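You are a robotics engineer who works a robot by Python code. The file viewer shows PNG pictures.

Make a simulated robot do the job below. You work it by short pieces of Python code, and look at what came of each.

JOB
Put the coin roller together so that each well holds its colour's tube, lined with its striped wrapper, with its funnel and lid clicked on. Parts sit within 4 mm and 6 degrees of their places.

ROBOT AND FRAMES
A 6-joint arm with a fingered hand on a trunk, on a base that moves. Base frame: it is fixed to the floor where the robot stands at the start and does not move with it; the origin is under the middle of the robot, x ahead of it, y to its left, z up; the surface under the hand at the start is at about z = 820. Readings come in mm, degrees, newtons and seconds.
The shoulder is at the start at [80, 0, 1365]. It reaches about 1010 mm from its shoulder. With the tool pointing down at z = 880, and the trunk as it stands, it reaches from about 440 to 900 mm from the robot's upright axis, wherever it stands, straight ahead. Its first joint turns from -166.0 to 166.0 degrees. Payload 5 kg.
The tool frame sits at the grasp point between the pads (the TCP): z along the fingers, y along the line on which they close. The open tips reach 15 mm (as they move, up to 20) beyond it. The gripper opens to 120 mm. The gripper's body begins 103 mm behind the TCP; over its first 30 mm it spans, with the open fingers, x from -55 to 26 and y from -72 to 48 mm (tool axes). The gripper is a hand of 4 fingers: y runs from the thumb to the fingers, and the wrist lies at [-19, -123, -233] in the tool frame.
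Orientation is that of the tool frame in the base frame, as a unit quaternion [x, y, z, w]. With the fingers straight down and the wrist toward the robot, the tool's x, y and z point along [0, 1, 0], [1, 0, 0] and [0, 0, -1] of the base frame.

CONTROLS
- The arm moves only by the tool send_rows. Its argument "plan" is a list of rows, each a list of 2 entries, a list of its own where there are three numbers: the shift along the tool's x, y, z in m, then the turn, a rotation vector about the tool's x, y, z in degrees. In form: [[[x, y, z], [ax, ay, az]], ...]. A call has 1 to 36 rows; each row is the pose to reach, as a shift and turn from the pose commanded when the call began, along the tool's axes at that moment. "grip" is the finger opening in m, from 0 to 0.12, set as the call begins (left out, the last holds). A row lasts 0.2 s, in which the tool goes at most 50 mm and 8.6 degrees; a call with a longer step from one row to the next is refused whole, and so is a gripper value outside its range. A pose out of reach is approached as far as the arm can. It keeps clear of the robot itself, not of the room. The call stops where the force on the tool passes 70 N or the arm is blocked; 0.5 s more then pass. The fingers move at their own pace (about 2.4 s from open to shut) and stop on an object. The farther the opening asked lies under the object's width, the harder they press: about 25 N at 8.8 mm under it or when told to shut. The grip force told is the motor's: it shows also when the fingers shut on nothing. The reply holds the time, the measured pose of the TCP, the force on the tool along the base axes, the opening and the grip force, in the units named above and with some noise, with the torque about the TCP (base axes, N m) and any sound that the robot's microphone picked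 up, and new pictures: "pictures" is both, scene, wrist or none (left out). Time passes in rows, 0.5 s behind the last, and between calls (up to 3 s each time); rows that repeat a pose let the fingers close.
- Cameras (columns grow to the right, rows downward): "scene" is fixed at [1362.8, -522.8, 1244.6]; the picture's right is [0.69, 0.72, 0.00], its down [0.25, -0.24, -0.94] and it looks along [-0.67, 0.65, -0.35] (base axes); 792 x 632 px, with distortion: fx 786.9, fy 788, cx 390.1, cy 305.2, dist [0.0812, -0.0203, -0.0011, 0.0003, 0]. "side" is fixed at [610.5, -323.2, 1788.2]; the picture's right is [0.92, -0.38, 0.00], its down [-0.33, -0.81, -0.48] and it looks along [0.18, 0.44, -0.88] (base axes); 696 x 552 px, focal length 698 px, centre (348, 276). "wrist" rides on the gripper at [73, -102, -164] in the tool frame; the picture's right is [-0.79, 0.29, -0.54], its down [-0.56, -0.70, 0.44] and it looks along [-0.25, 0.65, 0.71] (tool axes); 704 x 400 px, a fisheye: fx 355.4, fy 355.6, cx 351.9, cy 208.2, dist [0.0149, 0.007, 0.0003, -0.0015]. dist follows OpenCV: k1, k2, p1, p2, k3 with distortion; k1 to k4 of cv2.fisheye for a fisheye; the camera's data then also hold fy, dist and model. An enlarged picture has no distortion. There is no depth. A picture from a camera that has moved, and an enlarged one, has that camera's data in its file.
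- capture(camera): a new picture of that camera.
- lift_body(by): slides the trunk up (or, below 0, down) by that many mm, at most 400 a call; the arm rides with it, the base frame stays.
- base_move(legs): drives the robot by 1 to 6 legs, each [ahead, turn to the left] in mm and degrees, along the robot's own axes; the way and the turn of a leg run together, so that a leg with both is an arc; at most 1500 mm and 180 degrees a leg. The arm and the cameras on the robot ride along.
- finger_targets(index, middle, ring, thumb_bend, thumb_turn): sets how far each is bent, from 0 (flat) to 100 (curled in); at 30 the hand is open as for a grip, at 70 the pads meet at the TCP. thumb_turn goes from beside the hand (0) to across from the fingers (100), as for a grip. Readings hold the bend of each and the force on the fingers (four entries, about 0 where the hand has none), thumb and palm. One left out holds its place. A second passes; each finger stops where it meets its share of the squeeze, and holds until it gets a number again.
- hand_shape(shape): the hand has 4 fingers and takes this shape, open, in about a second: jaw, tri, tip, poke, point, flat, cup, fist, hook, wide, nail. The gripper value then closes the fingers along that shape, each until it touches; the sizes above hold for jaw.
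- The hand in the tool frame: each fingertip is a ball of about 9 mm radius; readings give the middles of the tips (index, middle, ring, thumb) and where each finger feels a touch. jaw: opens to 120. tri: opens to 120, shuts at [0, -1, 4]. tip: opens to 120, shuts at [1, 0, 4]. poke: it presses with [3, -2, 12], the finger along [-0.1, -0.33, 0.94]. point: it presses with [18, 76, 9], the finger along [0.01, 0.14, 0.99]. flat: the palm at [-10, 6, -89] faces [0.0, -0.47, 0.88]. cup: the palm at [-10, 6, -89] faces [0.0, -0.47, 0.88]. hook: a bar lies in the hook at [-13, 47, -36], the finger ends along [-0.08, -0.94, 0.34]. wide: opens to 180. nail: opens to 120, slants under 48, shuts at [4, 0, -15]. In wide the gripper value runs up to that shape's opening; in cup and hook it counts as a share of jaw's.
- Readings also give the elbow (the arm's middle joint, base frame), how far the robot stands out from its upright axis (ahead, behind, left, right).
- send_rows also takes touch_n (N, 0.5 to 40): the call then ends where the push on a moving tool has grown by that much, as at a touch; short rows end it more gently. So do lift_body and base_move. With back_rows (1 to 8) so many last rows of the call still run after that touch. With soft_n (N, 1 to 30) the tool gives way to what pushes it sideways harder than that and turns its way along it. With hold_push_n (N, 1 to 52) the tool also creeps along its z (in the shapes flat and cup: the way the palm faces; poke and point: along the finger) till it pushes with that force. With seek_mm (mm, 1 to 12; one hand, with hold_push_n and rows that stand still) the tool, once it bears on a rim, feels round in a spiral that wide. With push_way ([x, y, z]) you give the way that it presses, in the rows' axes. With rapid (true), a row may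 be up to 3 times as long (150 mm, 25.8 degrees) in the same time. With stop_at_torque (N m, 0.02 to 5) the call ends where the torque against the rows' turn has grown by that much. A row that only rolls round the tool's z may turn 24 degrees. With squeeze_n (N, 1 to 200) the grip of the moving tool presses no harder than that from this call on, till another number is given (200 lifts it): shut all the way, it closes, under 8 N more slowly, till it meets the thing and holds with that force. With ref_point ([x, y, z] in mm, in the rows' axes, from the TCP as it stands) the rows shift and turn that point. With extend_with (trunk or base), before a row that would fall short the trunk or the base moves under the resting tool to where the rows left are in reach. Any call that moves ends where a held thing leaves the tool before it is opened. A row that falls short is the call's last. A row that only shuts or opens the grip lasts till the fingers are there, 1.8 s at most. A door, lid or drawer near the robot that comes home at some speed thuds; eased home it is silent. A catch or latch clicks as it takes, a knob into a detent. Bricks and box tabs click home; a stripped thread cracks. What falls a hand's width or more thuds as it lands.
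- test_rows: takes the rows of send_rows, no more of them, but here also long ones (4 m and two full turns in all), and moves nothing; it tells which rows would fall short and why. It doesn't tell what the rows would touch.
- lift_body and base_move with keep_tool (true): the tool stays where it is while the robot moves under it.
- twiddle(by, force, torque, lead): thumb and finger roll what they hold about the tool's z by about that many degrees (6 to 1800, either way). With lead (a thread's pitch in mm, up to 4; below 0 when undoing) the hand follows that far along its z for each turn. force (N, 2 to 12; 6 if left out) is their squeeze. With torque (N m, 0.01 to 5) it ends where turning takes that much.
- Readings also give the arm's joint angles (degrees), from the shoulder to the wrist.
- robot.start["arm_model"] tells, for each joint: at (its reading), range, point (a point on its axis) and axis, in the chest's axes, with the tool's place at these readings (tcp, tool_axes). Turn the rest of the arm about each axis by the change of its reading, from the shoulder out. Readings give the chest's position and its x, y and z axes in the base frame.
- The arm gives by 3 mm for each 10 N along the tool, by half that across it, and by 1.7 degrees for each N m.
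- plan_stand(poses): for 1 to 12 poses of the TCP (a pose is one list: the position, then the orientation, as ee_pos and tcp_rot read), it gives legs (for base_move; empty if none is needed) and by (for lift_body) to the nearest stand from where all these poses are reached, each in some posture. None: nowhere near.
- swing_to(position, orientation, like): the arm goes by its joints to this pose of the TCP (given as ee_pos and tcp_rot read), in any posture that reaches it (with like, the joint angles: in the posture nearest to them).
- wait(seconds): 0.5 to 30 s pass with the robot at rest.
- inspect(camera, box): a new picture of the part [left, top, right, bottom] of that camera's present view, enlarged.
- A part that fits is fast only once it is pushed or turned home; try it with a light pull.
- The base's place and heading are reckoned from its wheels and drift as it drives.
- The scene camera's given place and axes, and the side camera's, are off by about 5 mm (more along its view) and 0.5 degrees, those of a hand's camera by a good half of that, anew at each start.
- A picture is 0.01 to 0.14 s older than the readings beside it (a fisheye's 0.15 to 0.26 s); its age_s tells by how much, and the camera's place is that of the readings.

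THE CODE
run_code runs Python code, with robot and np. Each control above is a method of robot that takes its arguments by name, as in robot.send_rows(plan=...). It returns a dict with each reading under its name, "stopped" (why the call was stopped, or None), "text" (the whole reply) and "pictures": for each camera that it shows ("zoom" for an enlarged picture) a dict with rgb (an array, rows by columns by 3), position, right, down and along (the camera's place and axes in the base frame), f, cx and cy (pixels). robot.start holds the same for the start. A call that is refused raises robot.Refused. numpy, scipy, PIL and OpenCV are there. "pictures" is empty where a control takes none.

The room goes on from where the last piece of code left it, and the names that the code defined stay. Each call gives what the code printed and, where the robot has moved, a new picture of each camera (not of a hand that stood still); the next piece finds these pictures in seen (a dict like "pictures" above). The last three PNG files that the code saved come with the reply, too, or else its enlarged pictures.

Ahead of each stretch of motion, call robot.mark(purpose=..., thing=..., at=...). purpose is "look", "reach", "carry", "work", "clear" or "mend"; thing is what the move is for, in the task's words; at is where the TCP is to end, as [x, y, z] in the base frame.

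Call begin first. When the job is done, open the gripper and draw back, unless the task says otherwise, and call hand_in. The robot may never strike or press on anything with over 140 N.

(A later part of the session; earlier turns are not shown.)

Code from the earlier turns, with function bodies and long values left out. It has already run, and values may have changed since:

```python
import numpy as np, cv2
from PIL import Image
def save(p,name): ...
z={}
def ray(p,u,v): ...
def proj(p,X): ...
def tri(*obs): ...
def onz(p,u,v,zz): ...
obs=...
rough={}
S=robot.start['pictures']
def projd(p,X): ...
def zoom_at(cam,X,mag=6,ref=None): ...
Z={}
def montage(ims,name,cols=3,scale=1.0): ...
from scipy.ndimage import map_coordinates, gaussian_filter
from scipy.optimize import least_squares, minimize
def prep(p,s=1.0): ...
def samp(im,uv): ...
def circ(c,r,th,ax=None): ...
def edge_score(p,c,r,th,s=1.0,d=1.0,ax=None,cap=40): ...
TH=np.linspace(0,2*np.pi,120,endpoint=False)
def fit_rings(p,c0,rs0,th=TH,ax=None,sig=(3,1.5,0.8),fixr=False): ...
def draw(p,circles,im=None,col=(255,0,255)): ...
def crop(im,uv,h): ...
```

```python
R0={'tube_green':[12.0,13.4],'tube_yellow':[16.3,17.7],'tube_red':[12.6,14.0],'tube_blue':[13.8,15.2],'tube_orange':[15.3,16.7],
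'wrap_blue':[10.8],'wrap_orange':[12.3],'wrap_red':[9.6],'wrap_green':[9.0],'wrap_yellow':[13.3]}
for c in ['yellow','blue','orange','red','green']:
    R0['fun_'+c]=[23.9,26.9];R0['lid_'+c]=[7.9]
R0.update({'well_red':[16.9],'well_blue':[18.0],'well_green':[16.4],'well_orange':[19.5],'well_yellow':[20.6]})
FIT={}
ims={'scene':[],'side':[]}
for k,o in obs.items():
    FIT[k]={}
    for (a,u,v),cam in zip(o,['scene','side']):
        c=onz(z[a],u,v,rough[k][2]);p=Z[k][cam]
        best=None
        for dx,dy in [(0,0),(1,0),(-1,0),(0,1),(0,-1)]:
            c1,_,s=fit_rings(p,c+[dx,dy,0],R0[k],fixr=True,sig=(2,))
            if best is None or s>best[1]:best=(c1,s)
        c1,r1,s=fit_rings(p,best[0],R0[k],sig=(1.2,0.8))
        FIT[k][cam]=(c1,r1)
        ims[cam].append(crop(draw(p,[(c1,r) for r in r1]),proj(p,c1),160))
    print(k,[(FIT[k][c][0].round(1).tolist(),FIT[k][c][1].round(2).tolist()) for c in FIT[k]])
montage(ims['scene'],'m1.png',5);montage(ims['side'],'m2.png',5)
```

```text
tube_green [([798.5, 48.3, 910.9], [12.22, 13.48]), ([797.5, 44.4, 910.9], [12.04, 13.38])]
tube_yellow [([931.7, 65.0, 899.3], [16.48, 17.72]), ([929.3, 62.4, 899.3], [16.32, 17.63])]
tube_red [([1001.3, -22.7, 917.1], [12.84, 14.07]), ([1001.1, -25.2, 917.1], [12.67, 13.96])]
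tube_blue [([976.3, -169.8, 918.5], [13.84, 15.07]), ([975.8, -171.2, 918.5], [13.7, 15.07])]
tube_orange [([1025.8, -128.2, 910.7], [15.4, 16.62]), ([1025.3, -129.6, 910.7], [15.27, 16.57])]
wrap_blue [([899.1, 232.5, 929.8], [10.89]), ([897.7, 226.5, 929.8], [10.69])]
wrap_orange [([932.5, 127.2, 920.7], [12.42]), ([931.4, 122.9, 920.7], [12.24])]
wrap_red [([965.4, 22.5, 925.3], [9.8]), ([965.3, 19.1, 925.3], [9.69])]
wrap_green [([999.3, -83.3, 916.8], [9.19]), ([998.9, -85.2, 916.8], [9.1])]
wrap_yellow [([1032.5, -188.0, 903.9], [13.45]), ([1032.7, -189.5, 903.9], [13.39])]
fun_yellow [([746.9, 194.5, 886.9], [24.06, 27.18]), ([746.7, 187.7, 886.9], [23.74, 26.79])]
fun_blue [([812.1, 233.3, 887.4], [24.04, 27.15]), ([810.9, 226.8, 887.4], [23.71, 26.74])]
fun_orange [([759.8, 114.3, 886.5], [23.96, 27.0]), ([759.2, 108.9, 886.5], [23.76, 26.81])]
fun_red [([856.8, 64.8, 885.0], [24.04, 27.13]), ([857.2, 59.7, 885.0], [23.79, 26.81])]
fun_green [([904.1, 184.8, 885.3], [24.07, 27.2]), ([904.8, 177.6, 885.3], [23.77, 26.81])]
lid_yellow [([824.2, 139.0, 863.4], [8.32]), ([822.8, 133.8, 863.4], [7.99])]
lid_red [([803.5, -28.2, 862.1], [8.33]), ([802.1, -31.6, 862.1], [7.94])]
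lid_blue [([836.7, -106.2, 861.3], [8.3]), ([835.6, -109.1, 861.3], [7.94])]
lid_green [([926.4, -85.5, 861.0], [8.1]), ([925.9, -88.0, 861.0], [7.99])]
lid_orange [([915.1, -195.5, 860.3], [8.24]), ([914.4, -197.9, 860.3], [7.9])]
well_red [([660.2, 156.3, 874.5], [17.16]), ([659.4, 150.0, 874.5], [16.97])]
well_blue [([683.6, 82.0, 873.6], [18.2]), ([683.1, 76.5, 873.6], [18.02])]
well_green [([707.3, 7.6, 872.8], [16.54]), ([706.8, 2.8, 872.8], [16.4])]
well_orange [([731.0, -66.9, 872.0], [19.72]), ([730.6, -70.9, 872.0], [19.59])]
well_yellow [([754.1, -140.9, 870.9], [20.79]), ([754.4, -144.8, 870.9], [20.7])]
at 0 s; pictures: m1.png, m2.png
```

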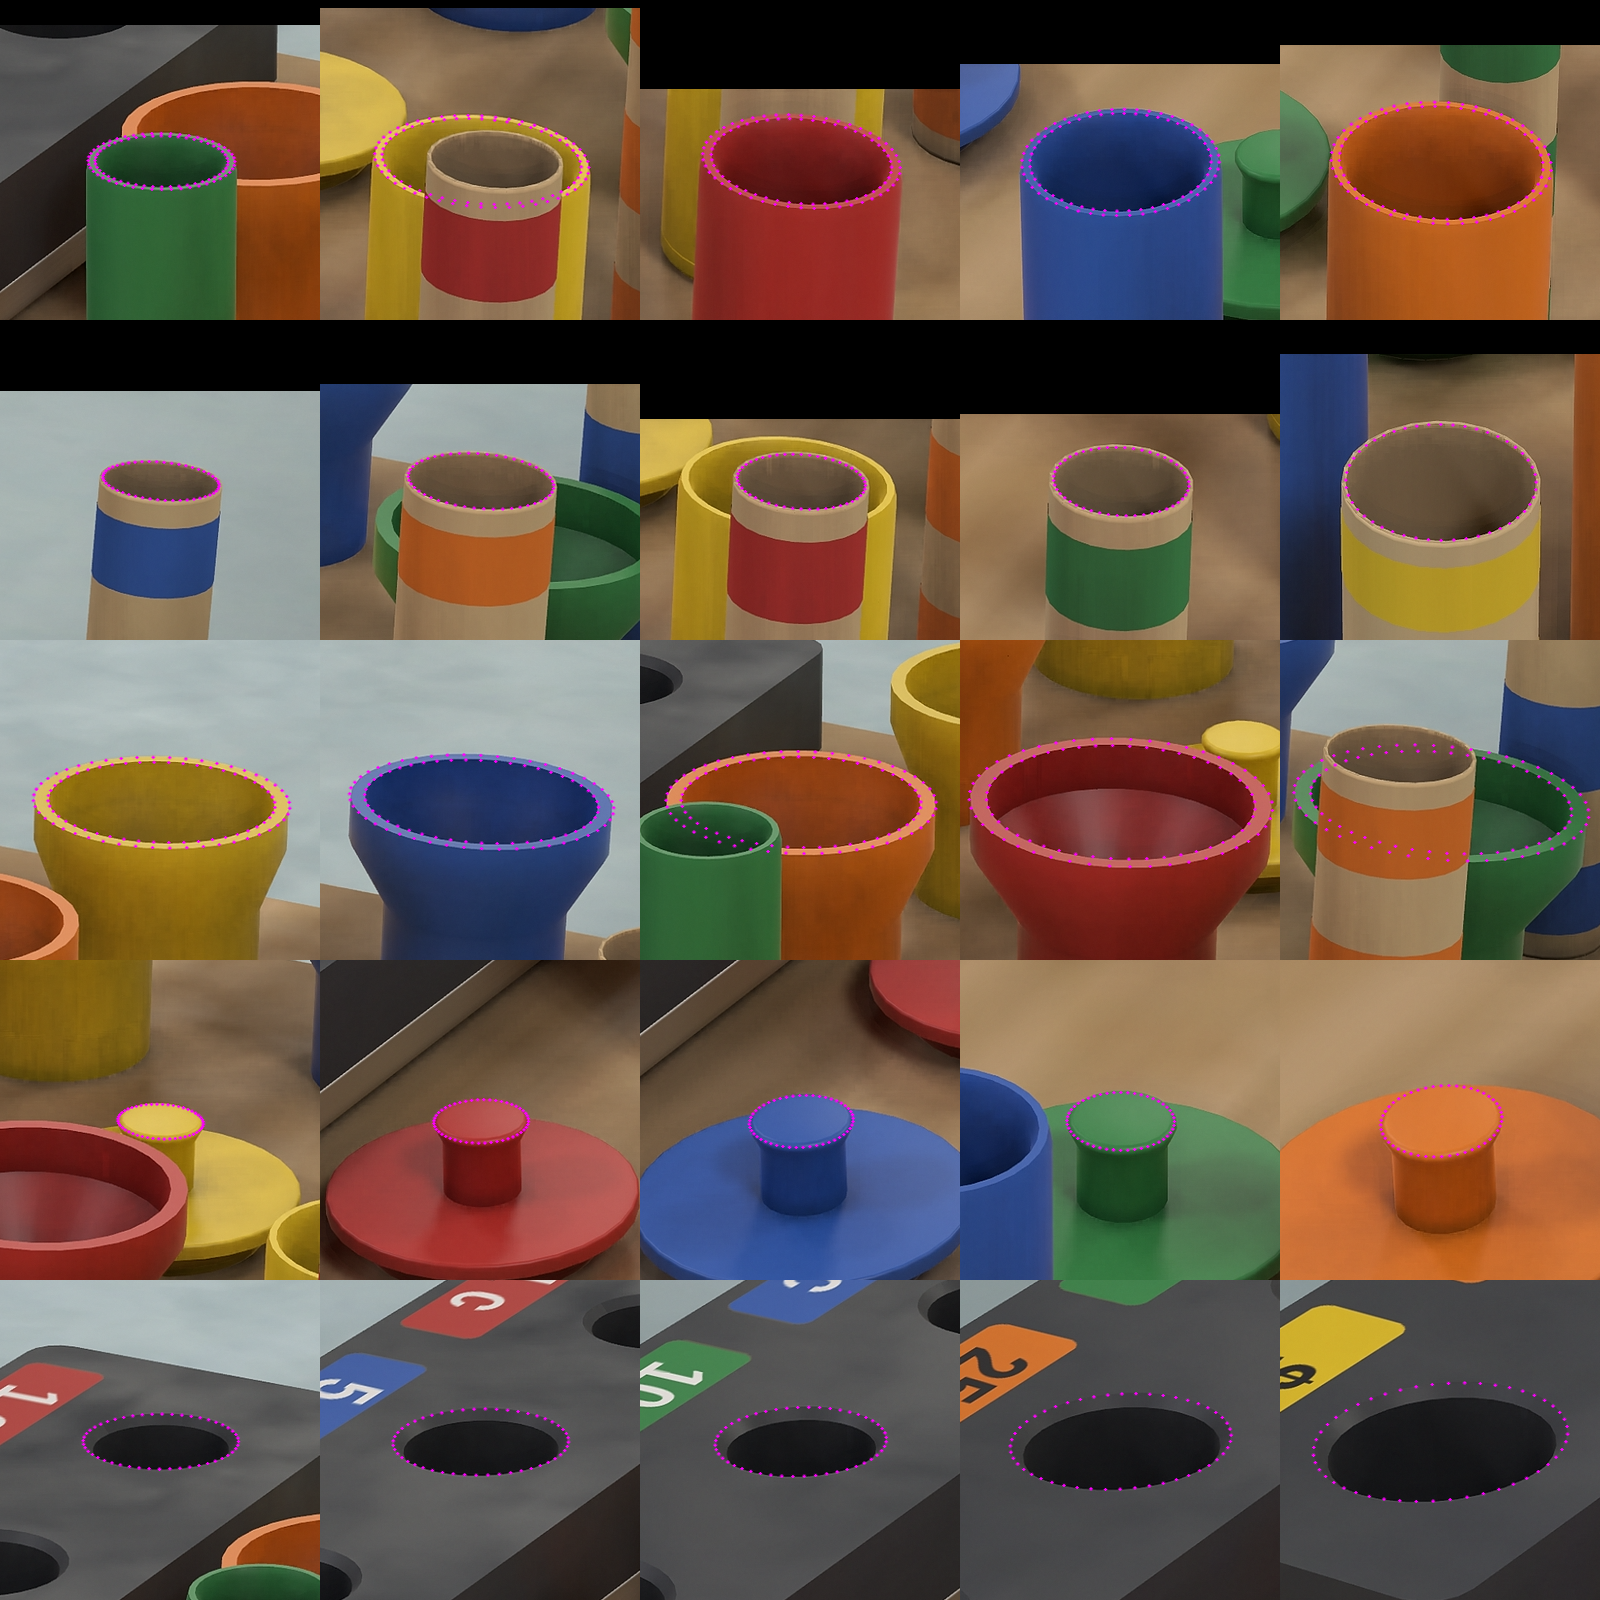

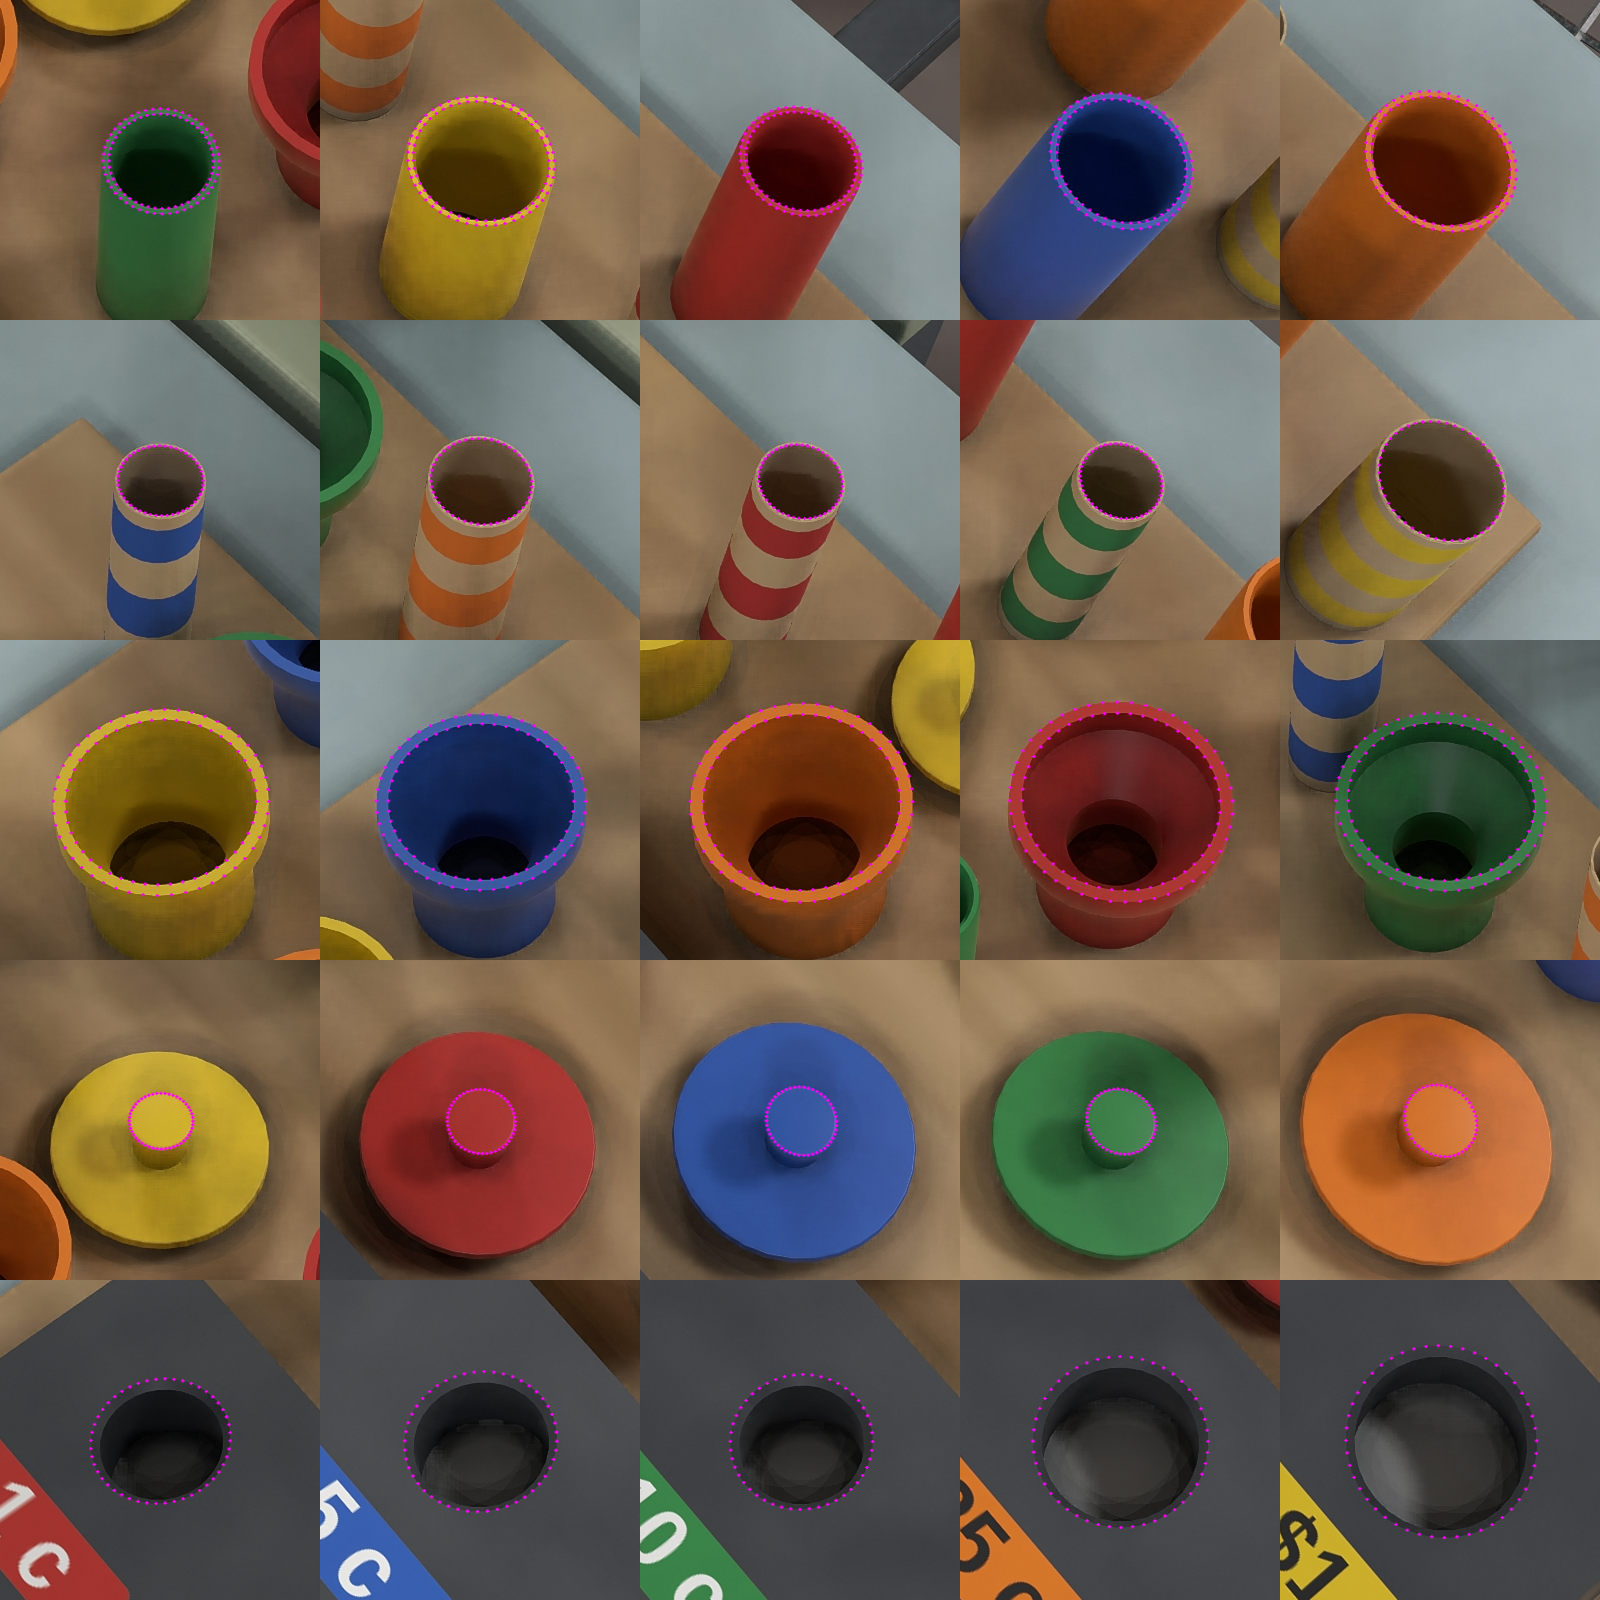

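```python
import time
from scipy.spatial.transform import Rotation as Rot
st=robot.start
R_=Rot.from_quat(st['tcp_rot']).as_matrix();P_=np.array(st['ee_pos'])
tips=P_+np.array(st['fingertips'])@R_.T
print(tips)
h1=robot.inspect(camera='scene',box=[380,0,530,120])['pictures']['zoom']
h2=robot.inspect(camera='side',box=[100,0,300,160])['pictures']['zoom']
def drawpts(p,pts,r=0,col=(255,0,255),im=None):
    im=p['rgb'].copy() if im is None else im
    for X in pts:
        u,v=projd(p,X)[0];d=np.linalg.norm(X-p['position'])
        cv2.circle(im,(int(u*16),int(v*16)),int(16*max(2,r*p['f']/d)),col,1,cv2.LINE_AA,4)
    return im
montage([drawpts(h1,tips,9),drawpts(h2,tips,9)],'m1.png',2)
w=robot.capture(camera='wrist')['pictures']['wrist']
im=drawpts(w,tips,9);im=drawpts(w,[rough[k] for k in rough],0,im=im)
Image.fromarray(cv2.resize(im,None,fx=2,fy=2,interpolation=cv2.INTER_CUBIC)).save('m2.png')
```

```text
[[ 734.87681424  267.3923293  1142.9       ]
 [ 736.13904411  245.39581194 1142.7       ]
 [ 735.50184735  223.19392058 1147.7       ]
 [ 597.99914414  259.30509073 1144.7       ]]
at 0 s; pictures: m1.png, m2.png
```

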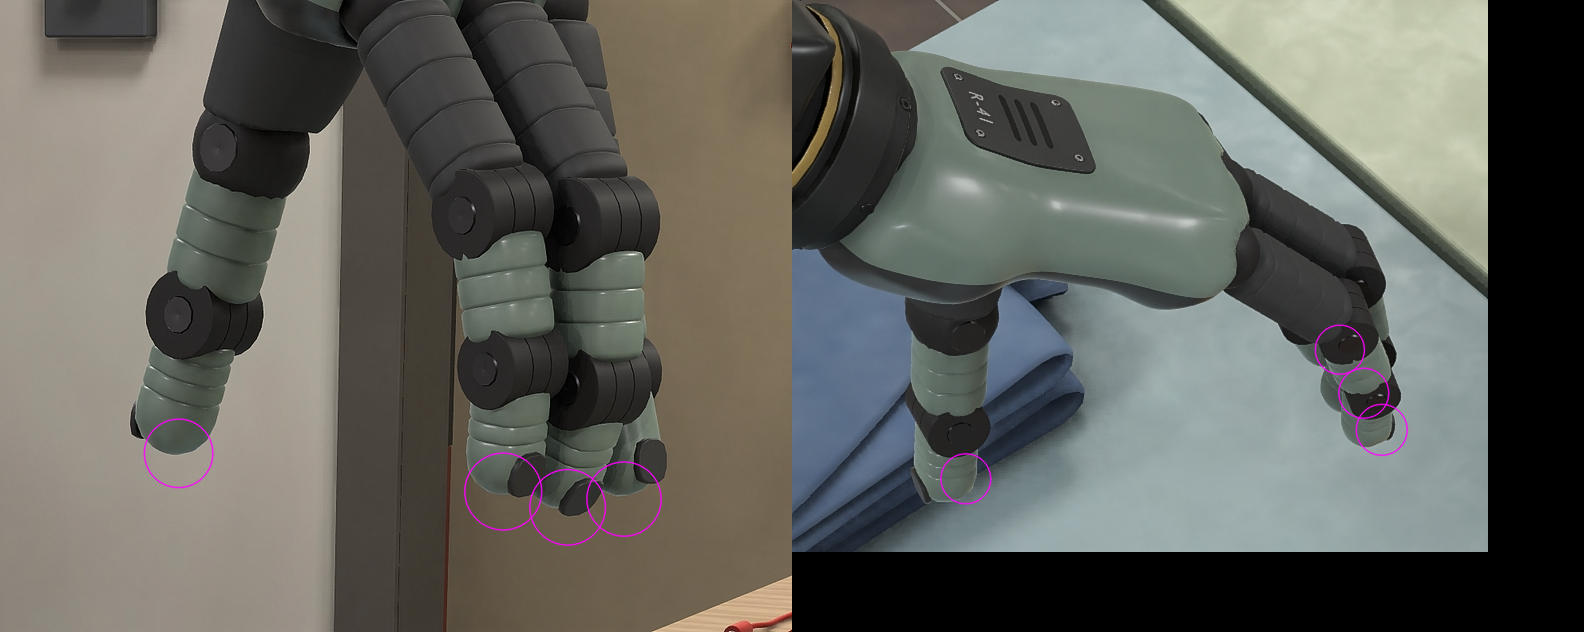

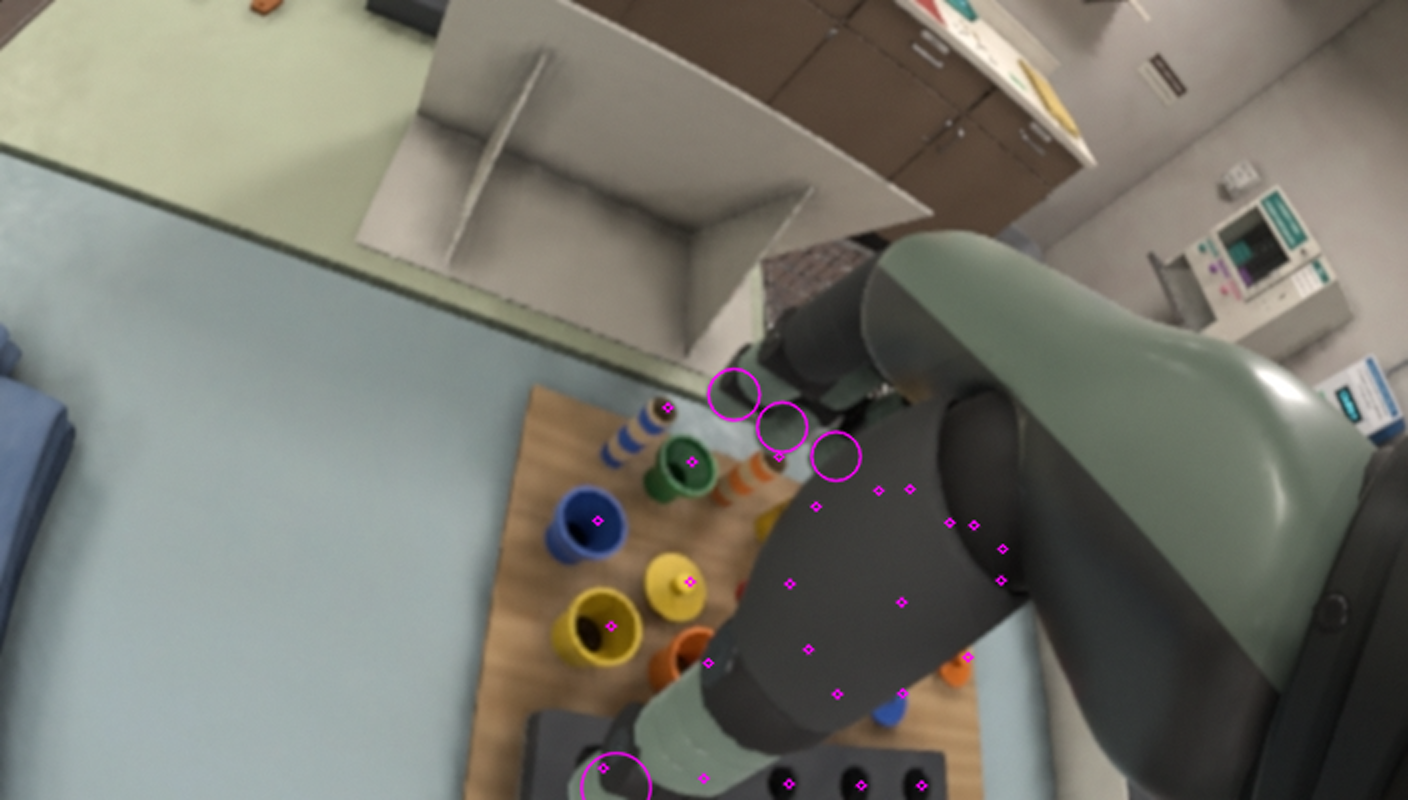

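```python
hz={}
hz['sc_th']=zoom_at('scene',tips[3]+[0,0,15],8); hz['sc_f']=zoom_at('scene',tips[1]+[0,0,15],8)
hz['si_th']=zoom_at('side',tips[3],8); hz['si_f']=zoom_at('side',tips[1],8)
montage([drawpts(hz[k],tips,9) for k in hz],'m1.png',2)
wz=robot.inspect(camera='wrist',box=[240,170,420,400])['pictures']['zoom']
wz2=robot.inspect(camera='wrist',box=[360,290,520,400])['pictures']['zoom']
print({a:b for a,b in wz.items() if a!='rgb'})
montage([drawpts(wz,[rough[k] for k in rough],0),drawpts(wz2,[rough[k] for k in rough],0)],'m2.png',1,2)
```

```text
{'position': array([ 564.3,  333.4, 1311.5]), 'right': array([ 0.2894, -0.7897,  0.5409]), 'down': array([-0.7006, -0.5598, -0.4425]), 'along': array([ 0.6523, -0.2509, -0.7153]), 'f': 966.7, 'cx': 422.5, 'cy': 107.4, 'age_s': 0.234}
at 0 s; pictures: m1.png
```

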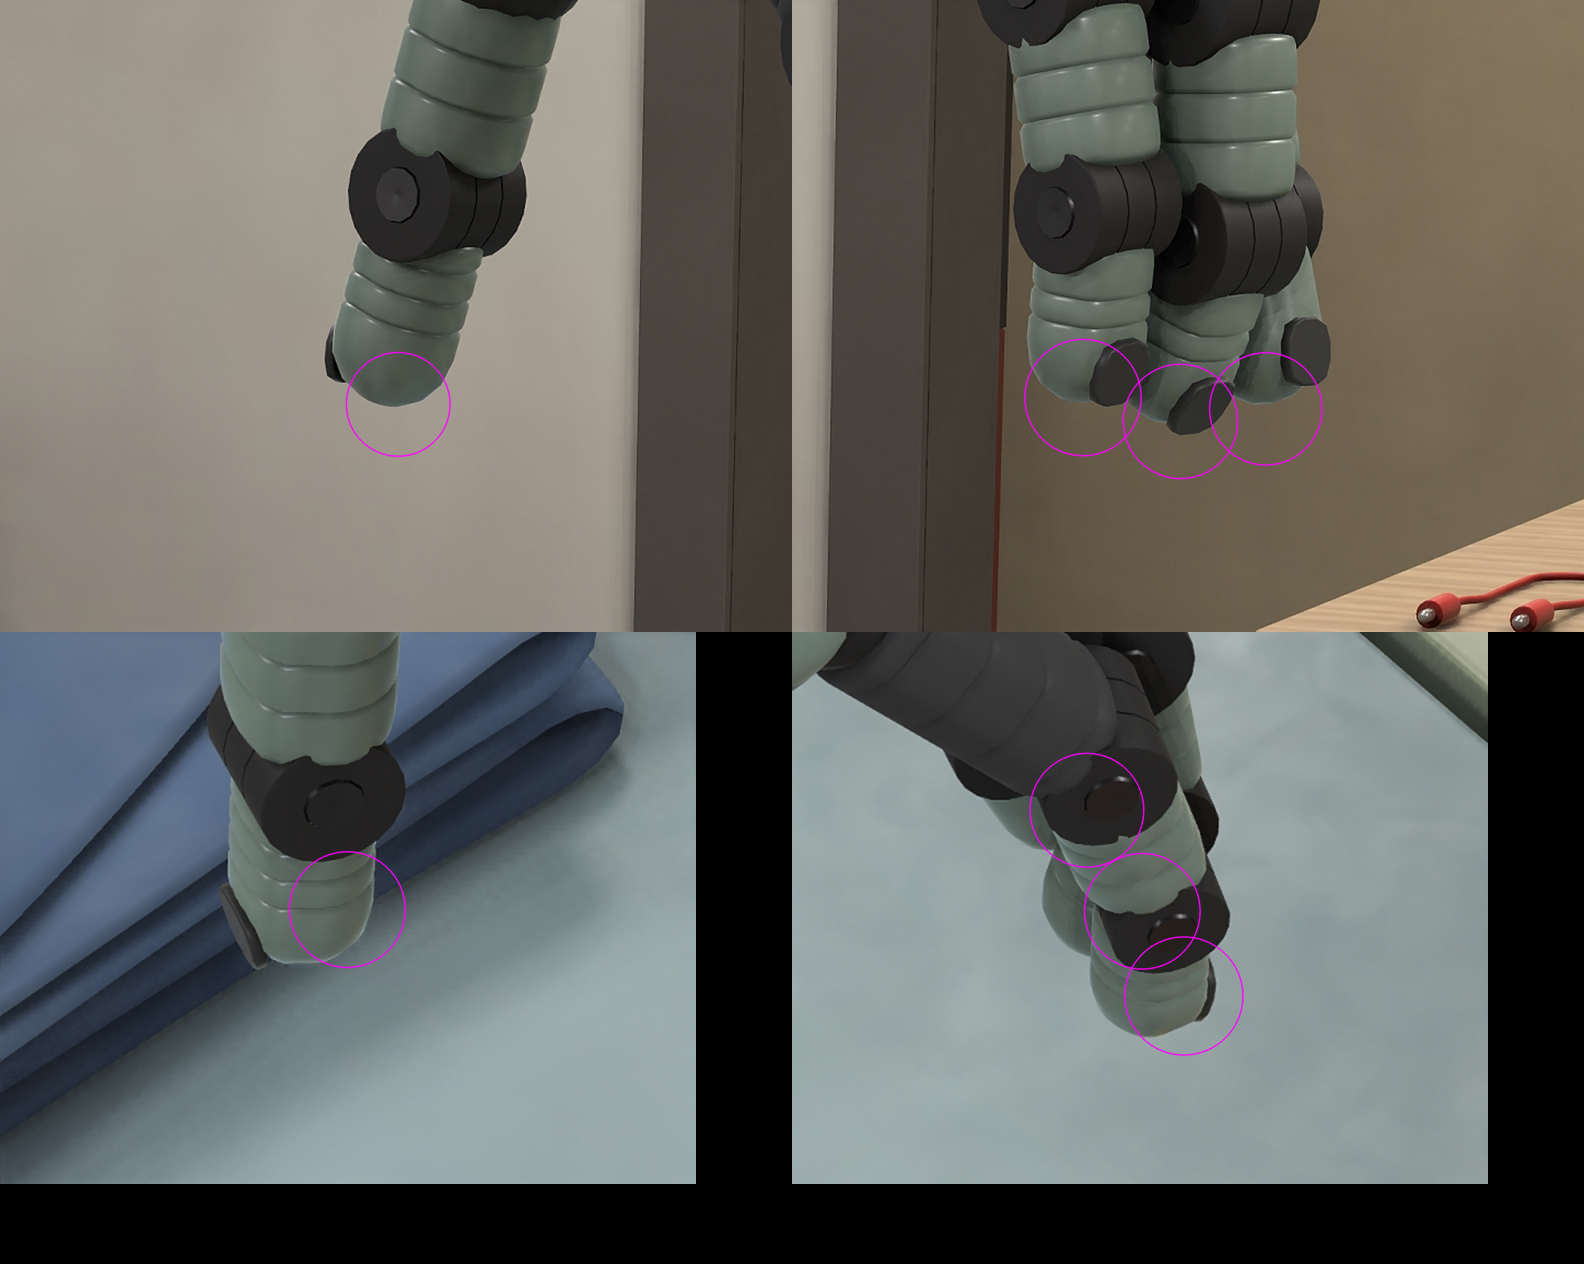

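View /workdir/runs/start0/m2.png

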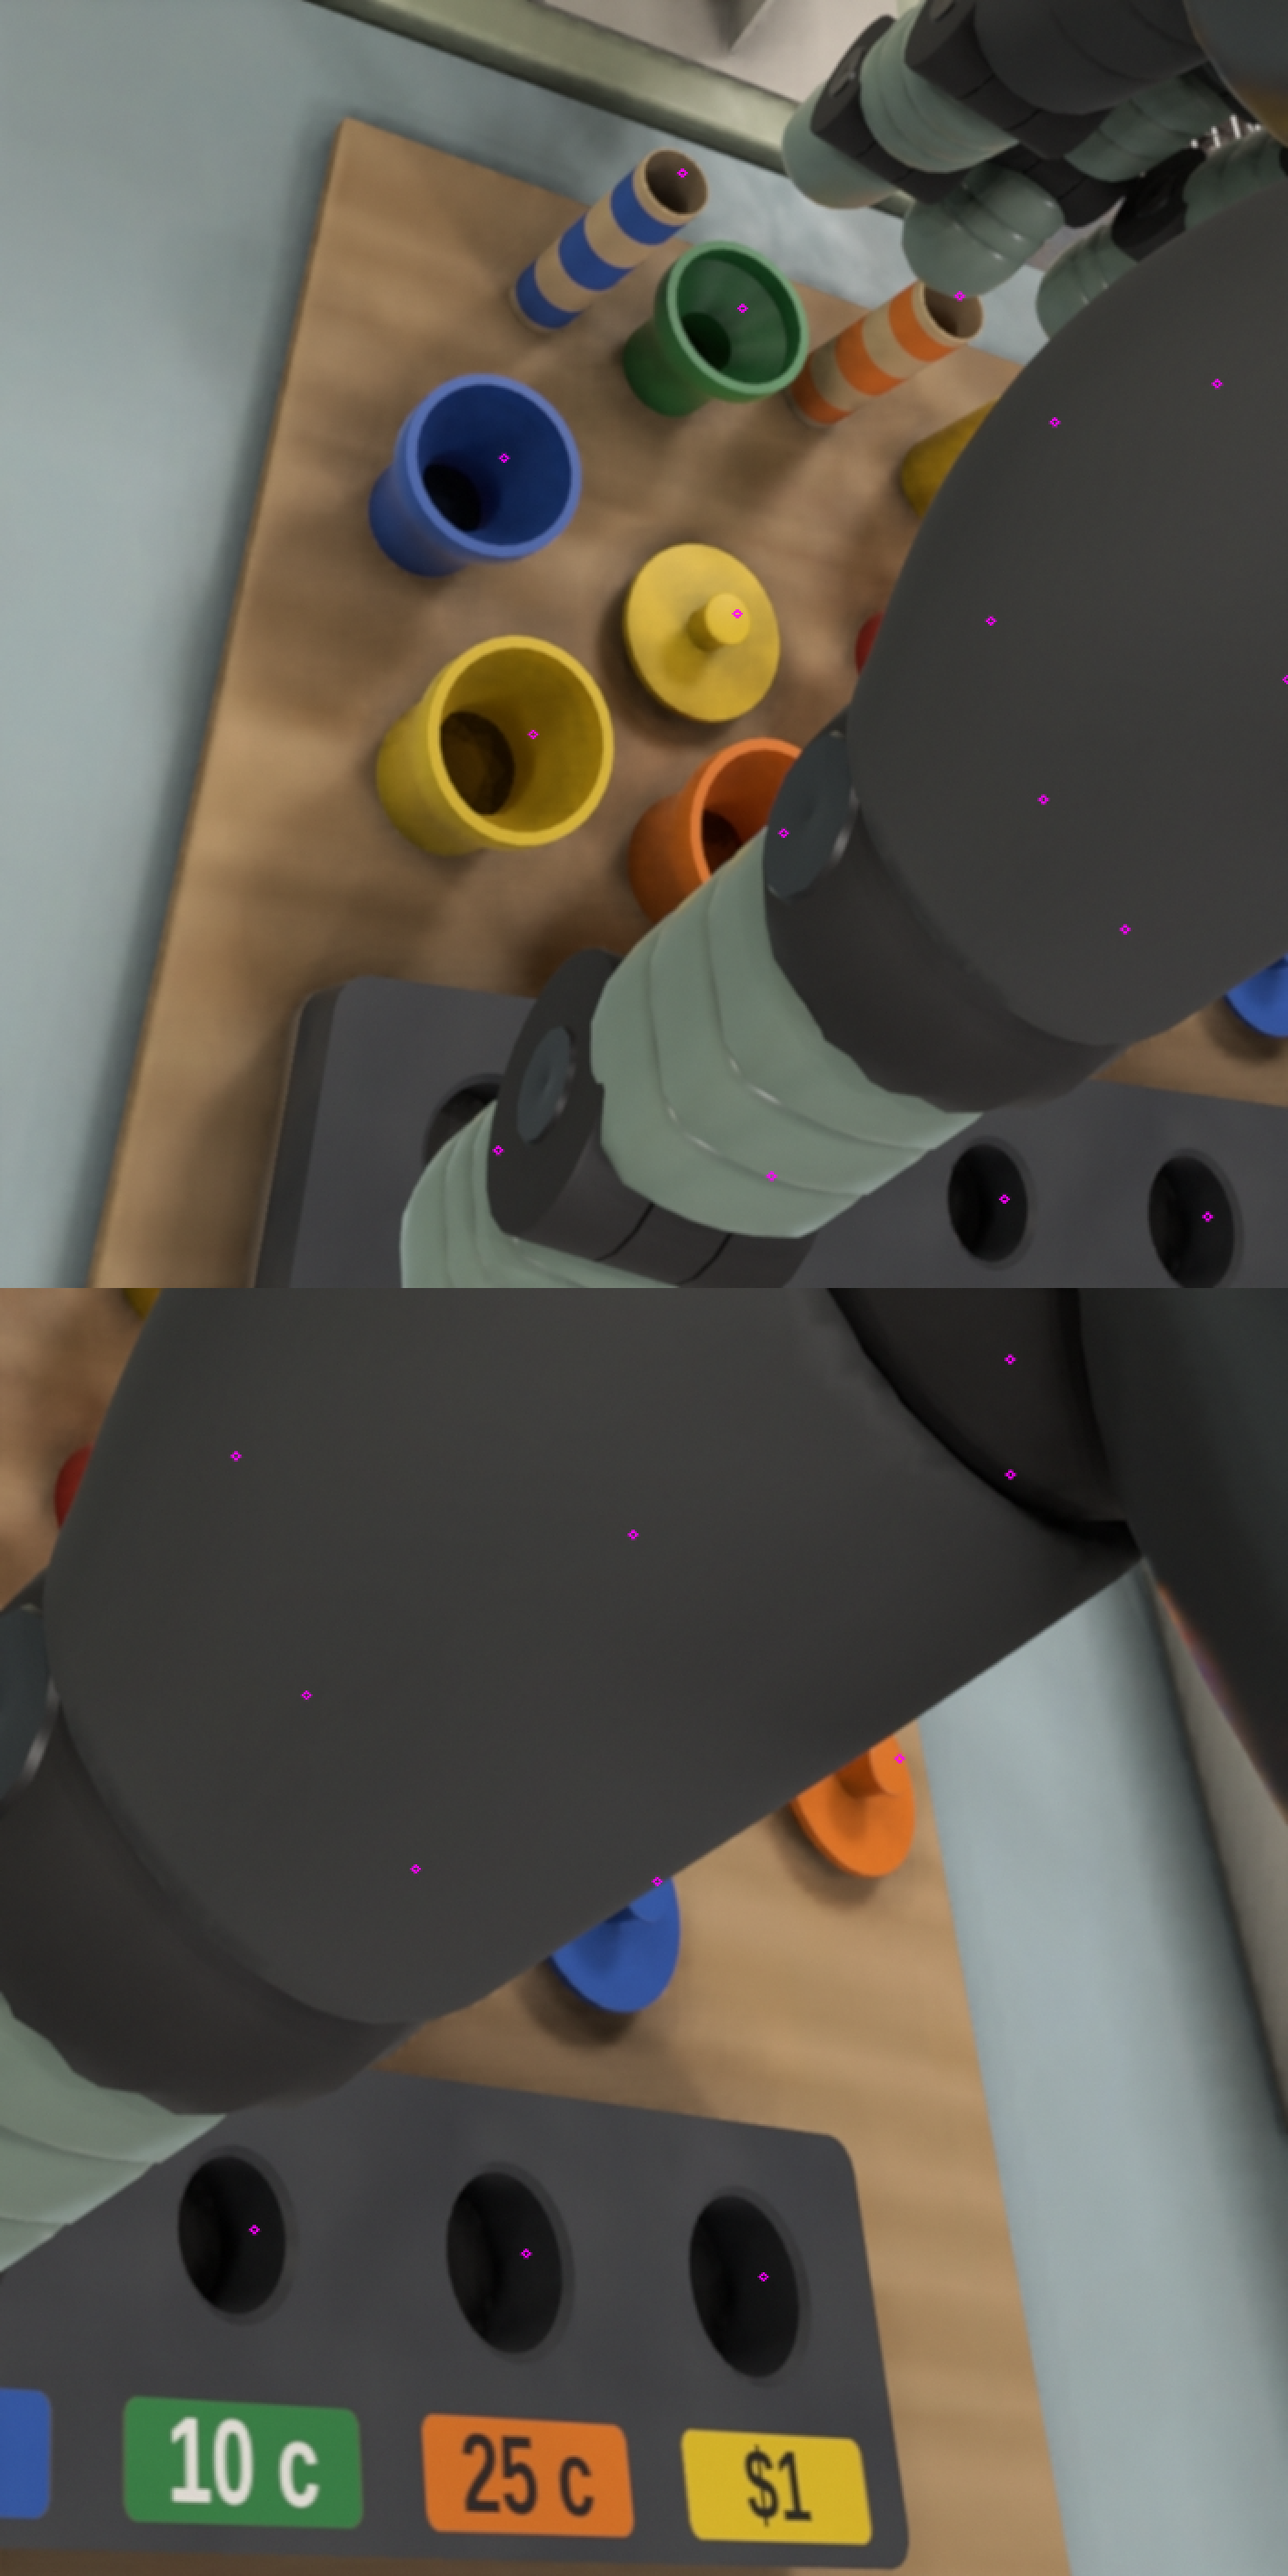

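```python
sc=704/1288
wobs={'wrap_blue':(wz,672,185),'fun_green':(wz,737,320),'fun_blue':(wz,492,467),'fun_yellow':(wz,520,740),'lid_yellow':(wz,727,617),
'well_green':(wz2,240,2236-1288),'well_orange':(wz2,512,2264-1288),'well_yellow':(wz2,753,2287-1288)}
OBS=[] # (cam, pic, name or fixed point, u, v, sigma_rad)
for k in FIT:
    for cam in ['scene','side']:
        p=Z[k][cam];u,v=proj(p,FIT[k][cam][0])
        OBS.append((cam,p,k,u,v,(0.35 if k.startswith('lid') else 0.12)/1000))
ims=[]
for k,(p,u,v) in wobs.items():
    c=onz(p,u*sc,v*sc,rough[k][2]);c1,r1,s=fit_rings(p,c,R0[k],sig=(1.5,1.0))
    print(k,c1.round(1),r1.round(2));u,v=proj(p,c1);OBS.append(('wrist',p,k,u,v,0.6/1000))
    ims.append(crop(draw(p,[(c1,r) for r in r1]),(u,v),80))
montage(ims,'m1.png',4,2)
TIPOBS=[('scene',hz['sc_th'],tips[3],394,350,1.2e-3),('scene',hz['sc_f'],tips[2],293,345,1.2e-3),('scene',hz['sc_f'],tips[0],473,348,1.5e-3),
('side',hz['si_th'],tips[3],305,268,1.5e-3),('side',hz['si_f'],tips[2],359,344,1.5e-3)]
names=list(FIT)
def corr(p,c):
    q={a:b for a,b in p.items()}
    A=np.stack([p['right'],p['down'],p['along']],1)
    U,_,Vt=np.linalg.svd(A);A=U@Vt
    q['position']=p['position']+A@c[:3]
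    B=A@Rot.from_rotvec(np.radians(c[3:6])).as_matrix()
    q['right'],q['down'],q['along']=B.T
    return q
def ba(extra=None,verbose=True):
    def unpack(x):
        C={'scene':x[:6],'side':x[6:12],'wrist':x[12:18]}
        P={k:x[18+3*i:21+3*i] for i,k in enumerate(names)}
        return C,P
    def res(x):
        C,P=unpack(x);r=[]
        for cam,s in(('scene',1),('side',1),('wrist',.55)):
            r+=list(C[cam][:3]/(np.array([4,4,7])*s));r+=list(C[cam][3:]/(0.4*s))
        for cam,p,k,u,v,s in OBS+TIPOBS:
            X=P[k] if isinstance(k,str) else k
            r+=list((proj(corr(p,C[cam]),X)-[u,v])/p['f']/s)
        for g,s in(('fun',.05),('lid',.1),('wel',.05)):
            zz=np.array([P[k][2] for k in names if k.startswith(g)]);r+=list((zz-zz.mean())/s)
        if extra:r+=list(extra(C,P))
        return np.array(r)
    x0=np.r_[np.zeros(18),np.concatenate([rough[k] for k in names])]
    s=least_squares(res,x0)
    C,P=unpack(s.x)
    cov=np.linalg.inv(s.jac.T@s.jac)
    if verbose:
        print('cost',2*s.cost,len(s.fun)-len(s.x))
        for c in C:print(c,C[c].round(2))
        for i,k in enumerate(names):print(k,P[k].round(1),np.sqrt(np.diag(cov)[18+3*i:21+3*i]).round(1))
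        print('tips',s.fun[18+2*len(OBS):18+2*len(OBS)+2*len(TIPOBS)].round(1))
    return C,P
CAL,POS=ba()
```

```text
wrap_blue [895.1 229.1 929.8] [10.2]
fun_green [900.8 180.6 885.3] [24.65 24.65]
fun_blue [808.  230.8 887.4] [24.6  27.55]
fun_yellow [746.2 191.4 886.9] [23.19 26.53]
lid_yellow [820.6 138.2 863.4] [7.73]
well_green [706.    7.8 872.8] [15.75]
well_orange [728.9 -65.7 872. ] [18.9]
well_yellow [ 751.3 -137.2  870.9] [18.14]
cost 54.1575746989117 66
scene [ 0.41 -3.1  -2.07 -0.63 -0.1   0.29]
side [1.95 2.69 4.36 0.07 0.14 0.19]
wrist [-1.7   0.13  1.4   0.21  0.5  -0.11]
tube_green [801.6  43.5 906.1] [1.  1.2 1.3]
tube_yellow [933.8  61.2 894.2] [1.4 1.3 1.3]
tube_red [1004.3  -27.5  914. ] [1.7 1.6 1.3]
tube_blue [ 978.1 -173.3  916. ] [1.7 2.1 1.2]
tube_orange [1027.8 -131.9  908.1] [1.9 2.  1.3]
wrap_blue [903.2 225.8 924.2] [1.2 1.1 1.2]
wrap_orange [936.  121.4 916. ] [1.3 1.2 1.2]
wrap_red [968.9  17.  922. ] [1.5 1.4 1.2]
wrap_green [1001.7  -87.5  914. ] [1.7 1.8 1.3]
wrap_yellow [1034.5 -191.9  902.1] [2.  2.2 1.3]
fun_yellow [751.7 187.5 881.2] [0.9 1.  1.4]
fun_blue [816.1 226.9 881.1] [1.  1.  1.4]
fun_orange [763.7 108.4 881.2] [0.9 1.1 1.4]
fun_red [861.2  58.2 881.2] [1.2 1.3 1.4]
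fun_green [909.4 176.1 881.1] [1.3 1.1 1.4]
lid_yellow [827.7 133.3 857.8] [1.1 1.1 1.5]
lid_red [806.  -32.7 857.8] [1.1 1.5 1.5]
lid_blue [ 838.9 -110.5  857.8] [1.3 1.8 1.5]
lid_green [928.9 -89.9 857.8] [1.5 1.8 1.5]
lid_orange [ 916.9 -199.6  857.8] [1.6 2.1 1.5]
well_red [664.1 150.5 868.2] [0.8 1.1 1.4]
well_blue [687.5  76.3 868.2] [0.9 1.2 1.4]
well_green [710.9   2.2 868.2] [0.9 1.3 1.4]
well_orange [734.2 -71.9 868.2] [1.  1.6 1.4]
well_yellow [ 757.5 -145.9  868.2] [1.2 1.9 1.4]
tips [ 0.5  0.  -0.3 -0.2  0.1  0.5  0.2 -0.4 -0.3  0.5]
at 0 s; pictures: m1.png
```

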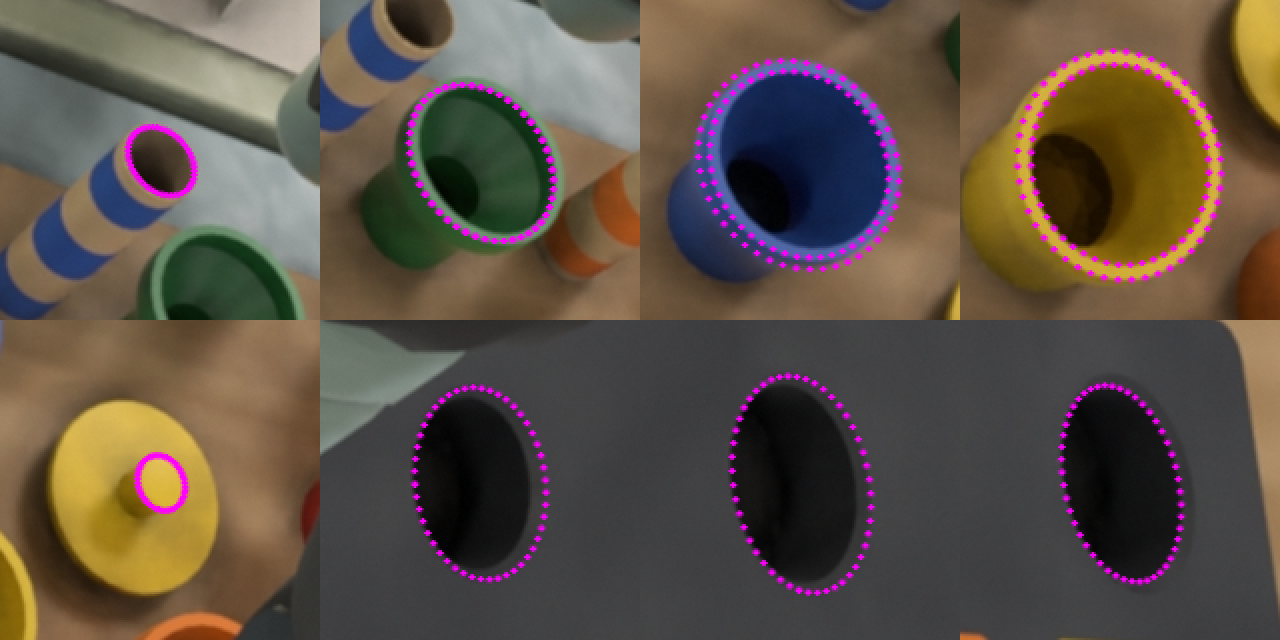

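```python
OBS=[o for o in OBS if o[0]!='wrist']
for k,(p,u,v) in wobs.items():
    c=onz(p,u*sc,v*sc,rough[k][2]);c1,r1,s=fit_rings(p,c,[r*0.975 for r in R0[k]],sig=(0.7,),fixr=True)
    u2,v2=proj(p,c1);print(k,round(u2-u*sc,1),round(v2-v*sc,1))
    if k=='well_yellow':continue
    OBS.append(('wrist',p,k,u2,v2,0.8/1000))
CAL,POS=ba(verbose=False)
for c in CAL:print(c,CAL[c].round(2))
def cp(k,cam): return corr(Z[k][cam],CAL[cam])
def front_arc(p,c,half=60,n=40):
    a=np.arctan2(*(p['position']-c)[[1,0]]);return a+np.radians(np.linspace(-half,half,n))
def scan(p,c,zs,rs,half=60,top=3,back=False):
    th=front_arc(p,c,half)+(np.pi if back else 0)
    Sg=np.array([[edge_score(p,[c[0],c[1],zz],r,th,0.8,1.0) for r in rs] for zz in zs])
    out=[]
    for _ in range(top):
        i,j=np.unravel_index(Sg.argmax(),Sg.shape);out.append((round(float(zs[i]),1),round(float(rs[j]),1),round(float(Sg[i,j]),1)))
        Sg[max(0,i-5):i+6,max(0,j-5):j+6]=0
    return out
for k in ['tube_green','tube_red','tube_orange','tube_blue','wrap_yellow','wrap_orange']:
    r=R0[k][-1]+(0.6 if k[0]=='w' else 0)
    print(k,POS[k].round(1),scan(cp(k,'scene'),POS[k],np.arange(826,842,.2),np.arange(r-1,r+1,.2),80))
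for k in ['fun_red','fun_blue','fun_yellow','fun_green','fun_orange']:
    print(k,POS[k].round(1),scan(cp(k,'scene'),POS[k],np.arange(830,838,.2),np.arange(16,24,.2),85,2),scan(cp(k,'side'),POS[k],np.arange(830,838,.2),np.arange(16,24,.2),80,1))
for k in ['lid_orange','lid_blue','lid_red']:
    print(k,POS[k].round(1),scan(cp(k,'scene'),POS[k],np.arange(838,848,.2),np.arange(26,31,.2),100,3),scan(cp(k,'scene'),POS[k],np.arange(830,838,.2),np.arange(20,26,.2),30,2))
for k in ['well_yellow','well_orange']:
    print(k,POS[k].round(1),scan(cp(k,'side'),POS[k],np.arange(835,867,.3),np.arange(R0[k][0]-3,R0[k][0]-1,.2),70,4,True))
ps=corr(S['side'],CAL['side'])
for u,v in [(33,285),(130,430),(225,550)]: print('table edge',onz(ps,u,v,820).round(0))
for u,v in [(195,302),(372,179),(623,416)]: print('board',onz(ps,u,v,834).round(0))
for u,v in [(60,478),(120,495),(152,540)]: print('base',onz(ps,u,v,200).round(0),onz(ps,u,v,300).round(0))
```

```text
wrap_blue 2.1 -2.1
fun_green 0.9 -2.7
fun_blue 1.8 -2.5
fun_yellow 1.4 -1.7
lid_yellow -0.2 0.7
well_green -0.0 -1.7
well_orange -0.1 -2.0
well_yellow -1.1 -1.6
scene [-0.28 -2.53 -2.12 -0.61 -0.07  0.33]
side [1.15 1.93 4.07 0.02 0.17 0.25]
wrist [ 0.61 -0.31  1.56  0.08  0.14 -0.09]
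tube_green [801.2  43.6 905.6] [(834.4, 13.4, 6.4), (833.0, 12.8, 5.0), (835.6, 14.2, 4.5)]
tube_red [1004.   -27.7  913.5] [(834.6, 14.2, 5.6), (833.4, 13.6, 5.3), (832.2, 13.0, 4.0)]
tube_orange [1027.4 -132.1  907.5] [(835.2, 17.1, 5.4), (833.6, 16.3, 5.2), (832.4, 15.7, 4.4)]
tube_blue [ 977.7 -173.5  915.5] [(834.8, 15.4, 4.4), (833.2, 14.8, 4.3), (836.0, 16.0, 3.5)]
wrap_yellow [1034.2 -192.2  901.5] [(833.8, 13.9, 7.1), (832.6, 12.9, 5.6), (835.0, 14.5, 5.6)]
wrap_orange [935.8 121.5 915.5] [(834.0, 13.1, 7.6), (833.2, 11.9, 6.9), (838.8, 12.9, 5.8)]
fun_red [860.9  58.2 880.7] [(834.0, 18.0, 7.8), (833.2, 16.8, 6.1)] [(833.6, 17.8, 6.8)]
fun_blue [816.  227.  880.7] [(833.8, 18.8, 7.7), (833.0, 17.6, 6.2)] [(834.2, 19.0, 6.8)]
fun_yellow [751.4 187.8 880.7] [(833.8, 21.4, 5.5), (833.0, 20.2, 4.8)] [(833.6, 21.4, 5.2)]
fun_green [909.2 176.1 880.7] [(834.0, 17.4, 3.7), (833.0, 16.2, 3.2)] [(833.6, 17.2, 6.5)]
fun_orange [763.4 108.6 880.7] [(835.2, 23.0, 3.4), (831.8, 16.4, 3.3)] [(833.6, 20.4, 5.5)]
lid_orange [ 916.3 -199.8  857.2] [(840.8, 27.8, 6.3), (843.4, 27.6, 5.6), (839.8, 26.6, 4.9)] [(837.8, 24.2, 8.1), (836.6, 22.6, 7.6)]
lid_blue [ 838.4 -110.5  857.2] [(841.0, 28.0, 6.3), (843.6, 27.8, 5.8), (840.0, 26.6, 5.0)] [(837.8, 23.2, 7.4), (837.0, 22.0, 7.2)]
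lid_red [805.5 -32.6 857.2] [(840.8, 27.8, 6.7), (843.2, 27.4, 6.2), (840.0, 26.6, 4.9)] [(837.8, 22.6, 7.4), (834.4, 21.4, 7.4)]
well_yellow [ 756.9 -145.9  867.7] [(866.2, 18.6, 5.9), (864.4, 19.0, 5.8), (862.6, 19.4, 5.3), (843.4, 18.8, 4.6)]
well_orange [733.6 -71.8 867.7] [(866.2, 17.5, 5.8), (864.4, 17.9, 5.7), (862.6, 18.3, 4.9), (842.8, 17.9, 3.6)]
table edge [355. 335. 820.]
table edge [438.  52. 820.]
table edge [ 512. -151.  820.]
board [580. 202. 834.]
board [920. 309. 834.]
board [1080. -200.  834.]
base [155. 246. 200.] [183. 210. 300.]
base [269. 158. 200.] [291. 128. 300.]
base [310.  40. 200.] [329.  17. 300.]
at 0 s; pictures: none, as the robot has not moved
```

```python
a=robot.inspect(camera='scene',box=[520,380,792,632])['pictures']['zoom']
b=robot.inspect(camera='side',box=[0,300,300,552])['pictures']['zoom']
c=robot.inspect(camera='scene',box=[0,0,400,460])['pictures']['zoom']
d=robot.inspect(camera='side',box=[440,150,696,420])['pictures']['zoom']
montage([a['rgb'],b['rgb'],c['rgb'],d['rgb']],'m1.png',2)
def Rdown(yaw):
    # yaw = heading of tool y (thumb->fingers), degrees
    c,s=np.cos(np.radians(yaw)),np.sin(np.radians(yaw))
    y=np.array([c,s,0]);zz=np.array([0,0,-1.]);return np.stack([np.cross(y,zz),y,zz],1)
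def quat(R): return Rot.from_matrix(R).as_quat().tolist()
poses=[list(map(float,POS[k]+[0,0,-10]))+quat(Rdown(17.5)) for k in ['wrap_yellow','tube_orange','wrap_blue','lid_orange','fun_yellow']]
poses+=[list(map(float,POS[k]+[0,0,h]))+quat(Rdown(17.5)) for k in ['well_red','well_yellow'] for h in (30,170)]
try:
    r=robot.plan_stand(poses=poses);print(r['text'])
except Exception as e: print(e)
```

```text
legs: [[0.0, -26.6], [335.4, 0.0], [0.0, 26.6]]
by: 100.0
at 0 s; pictures: scene, wrist, side, m1.png
```

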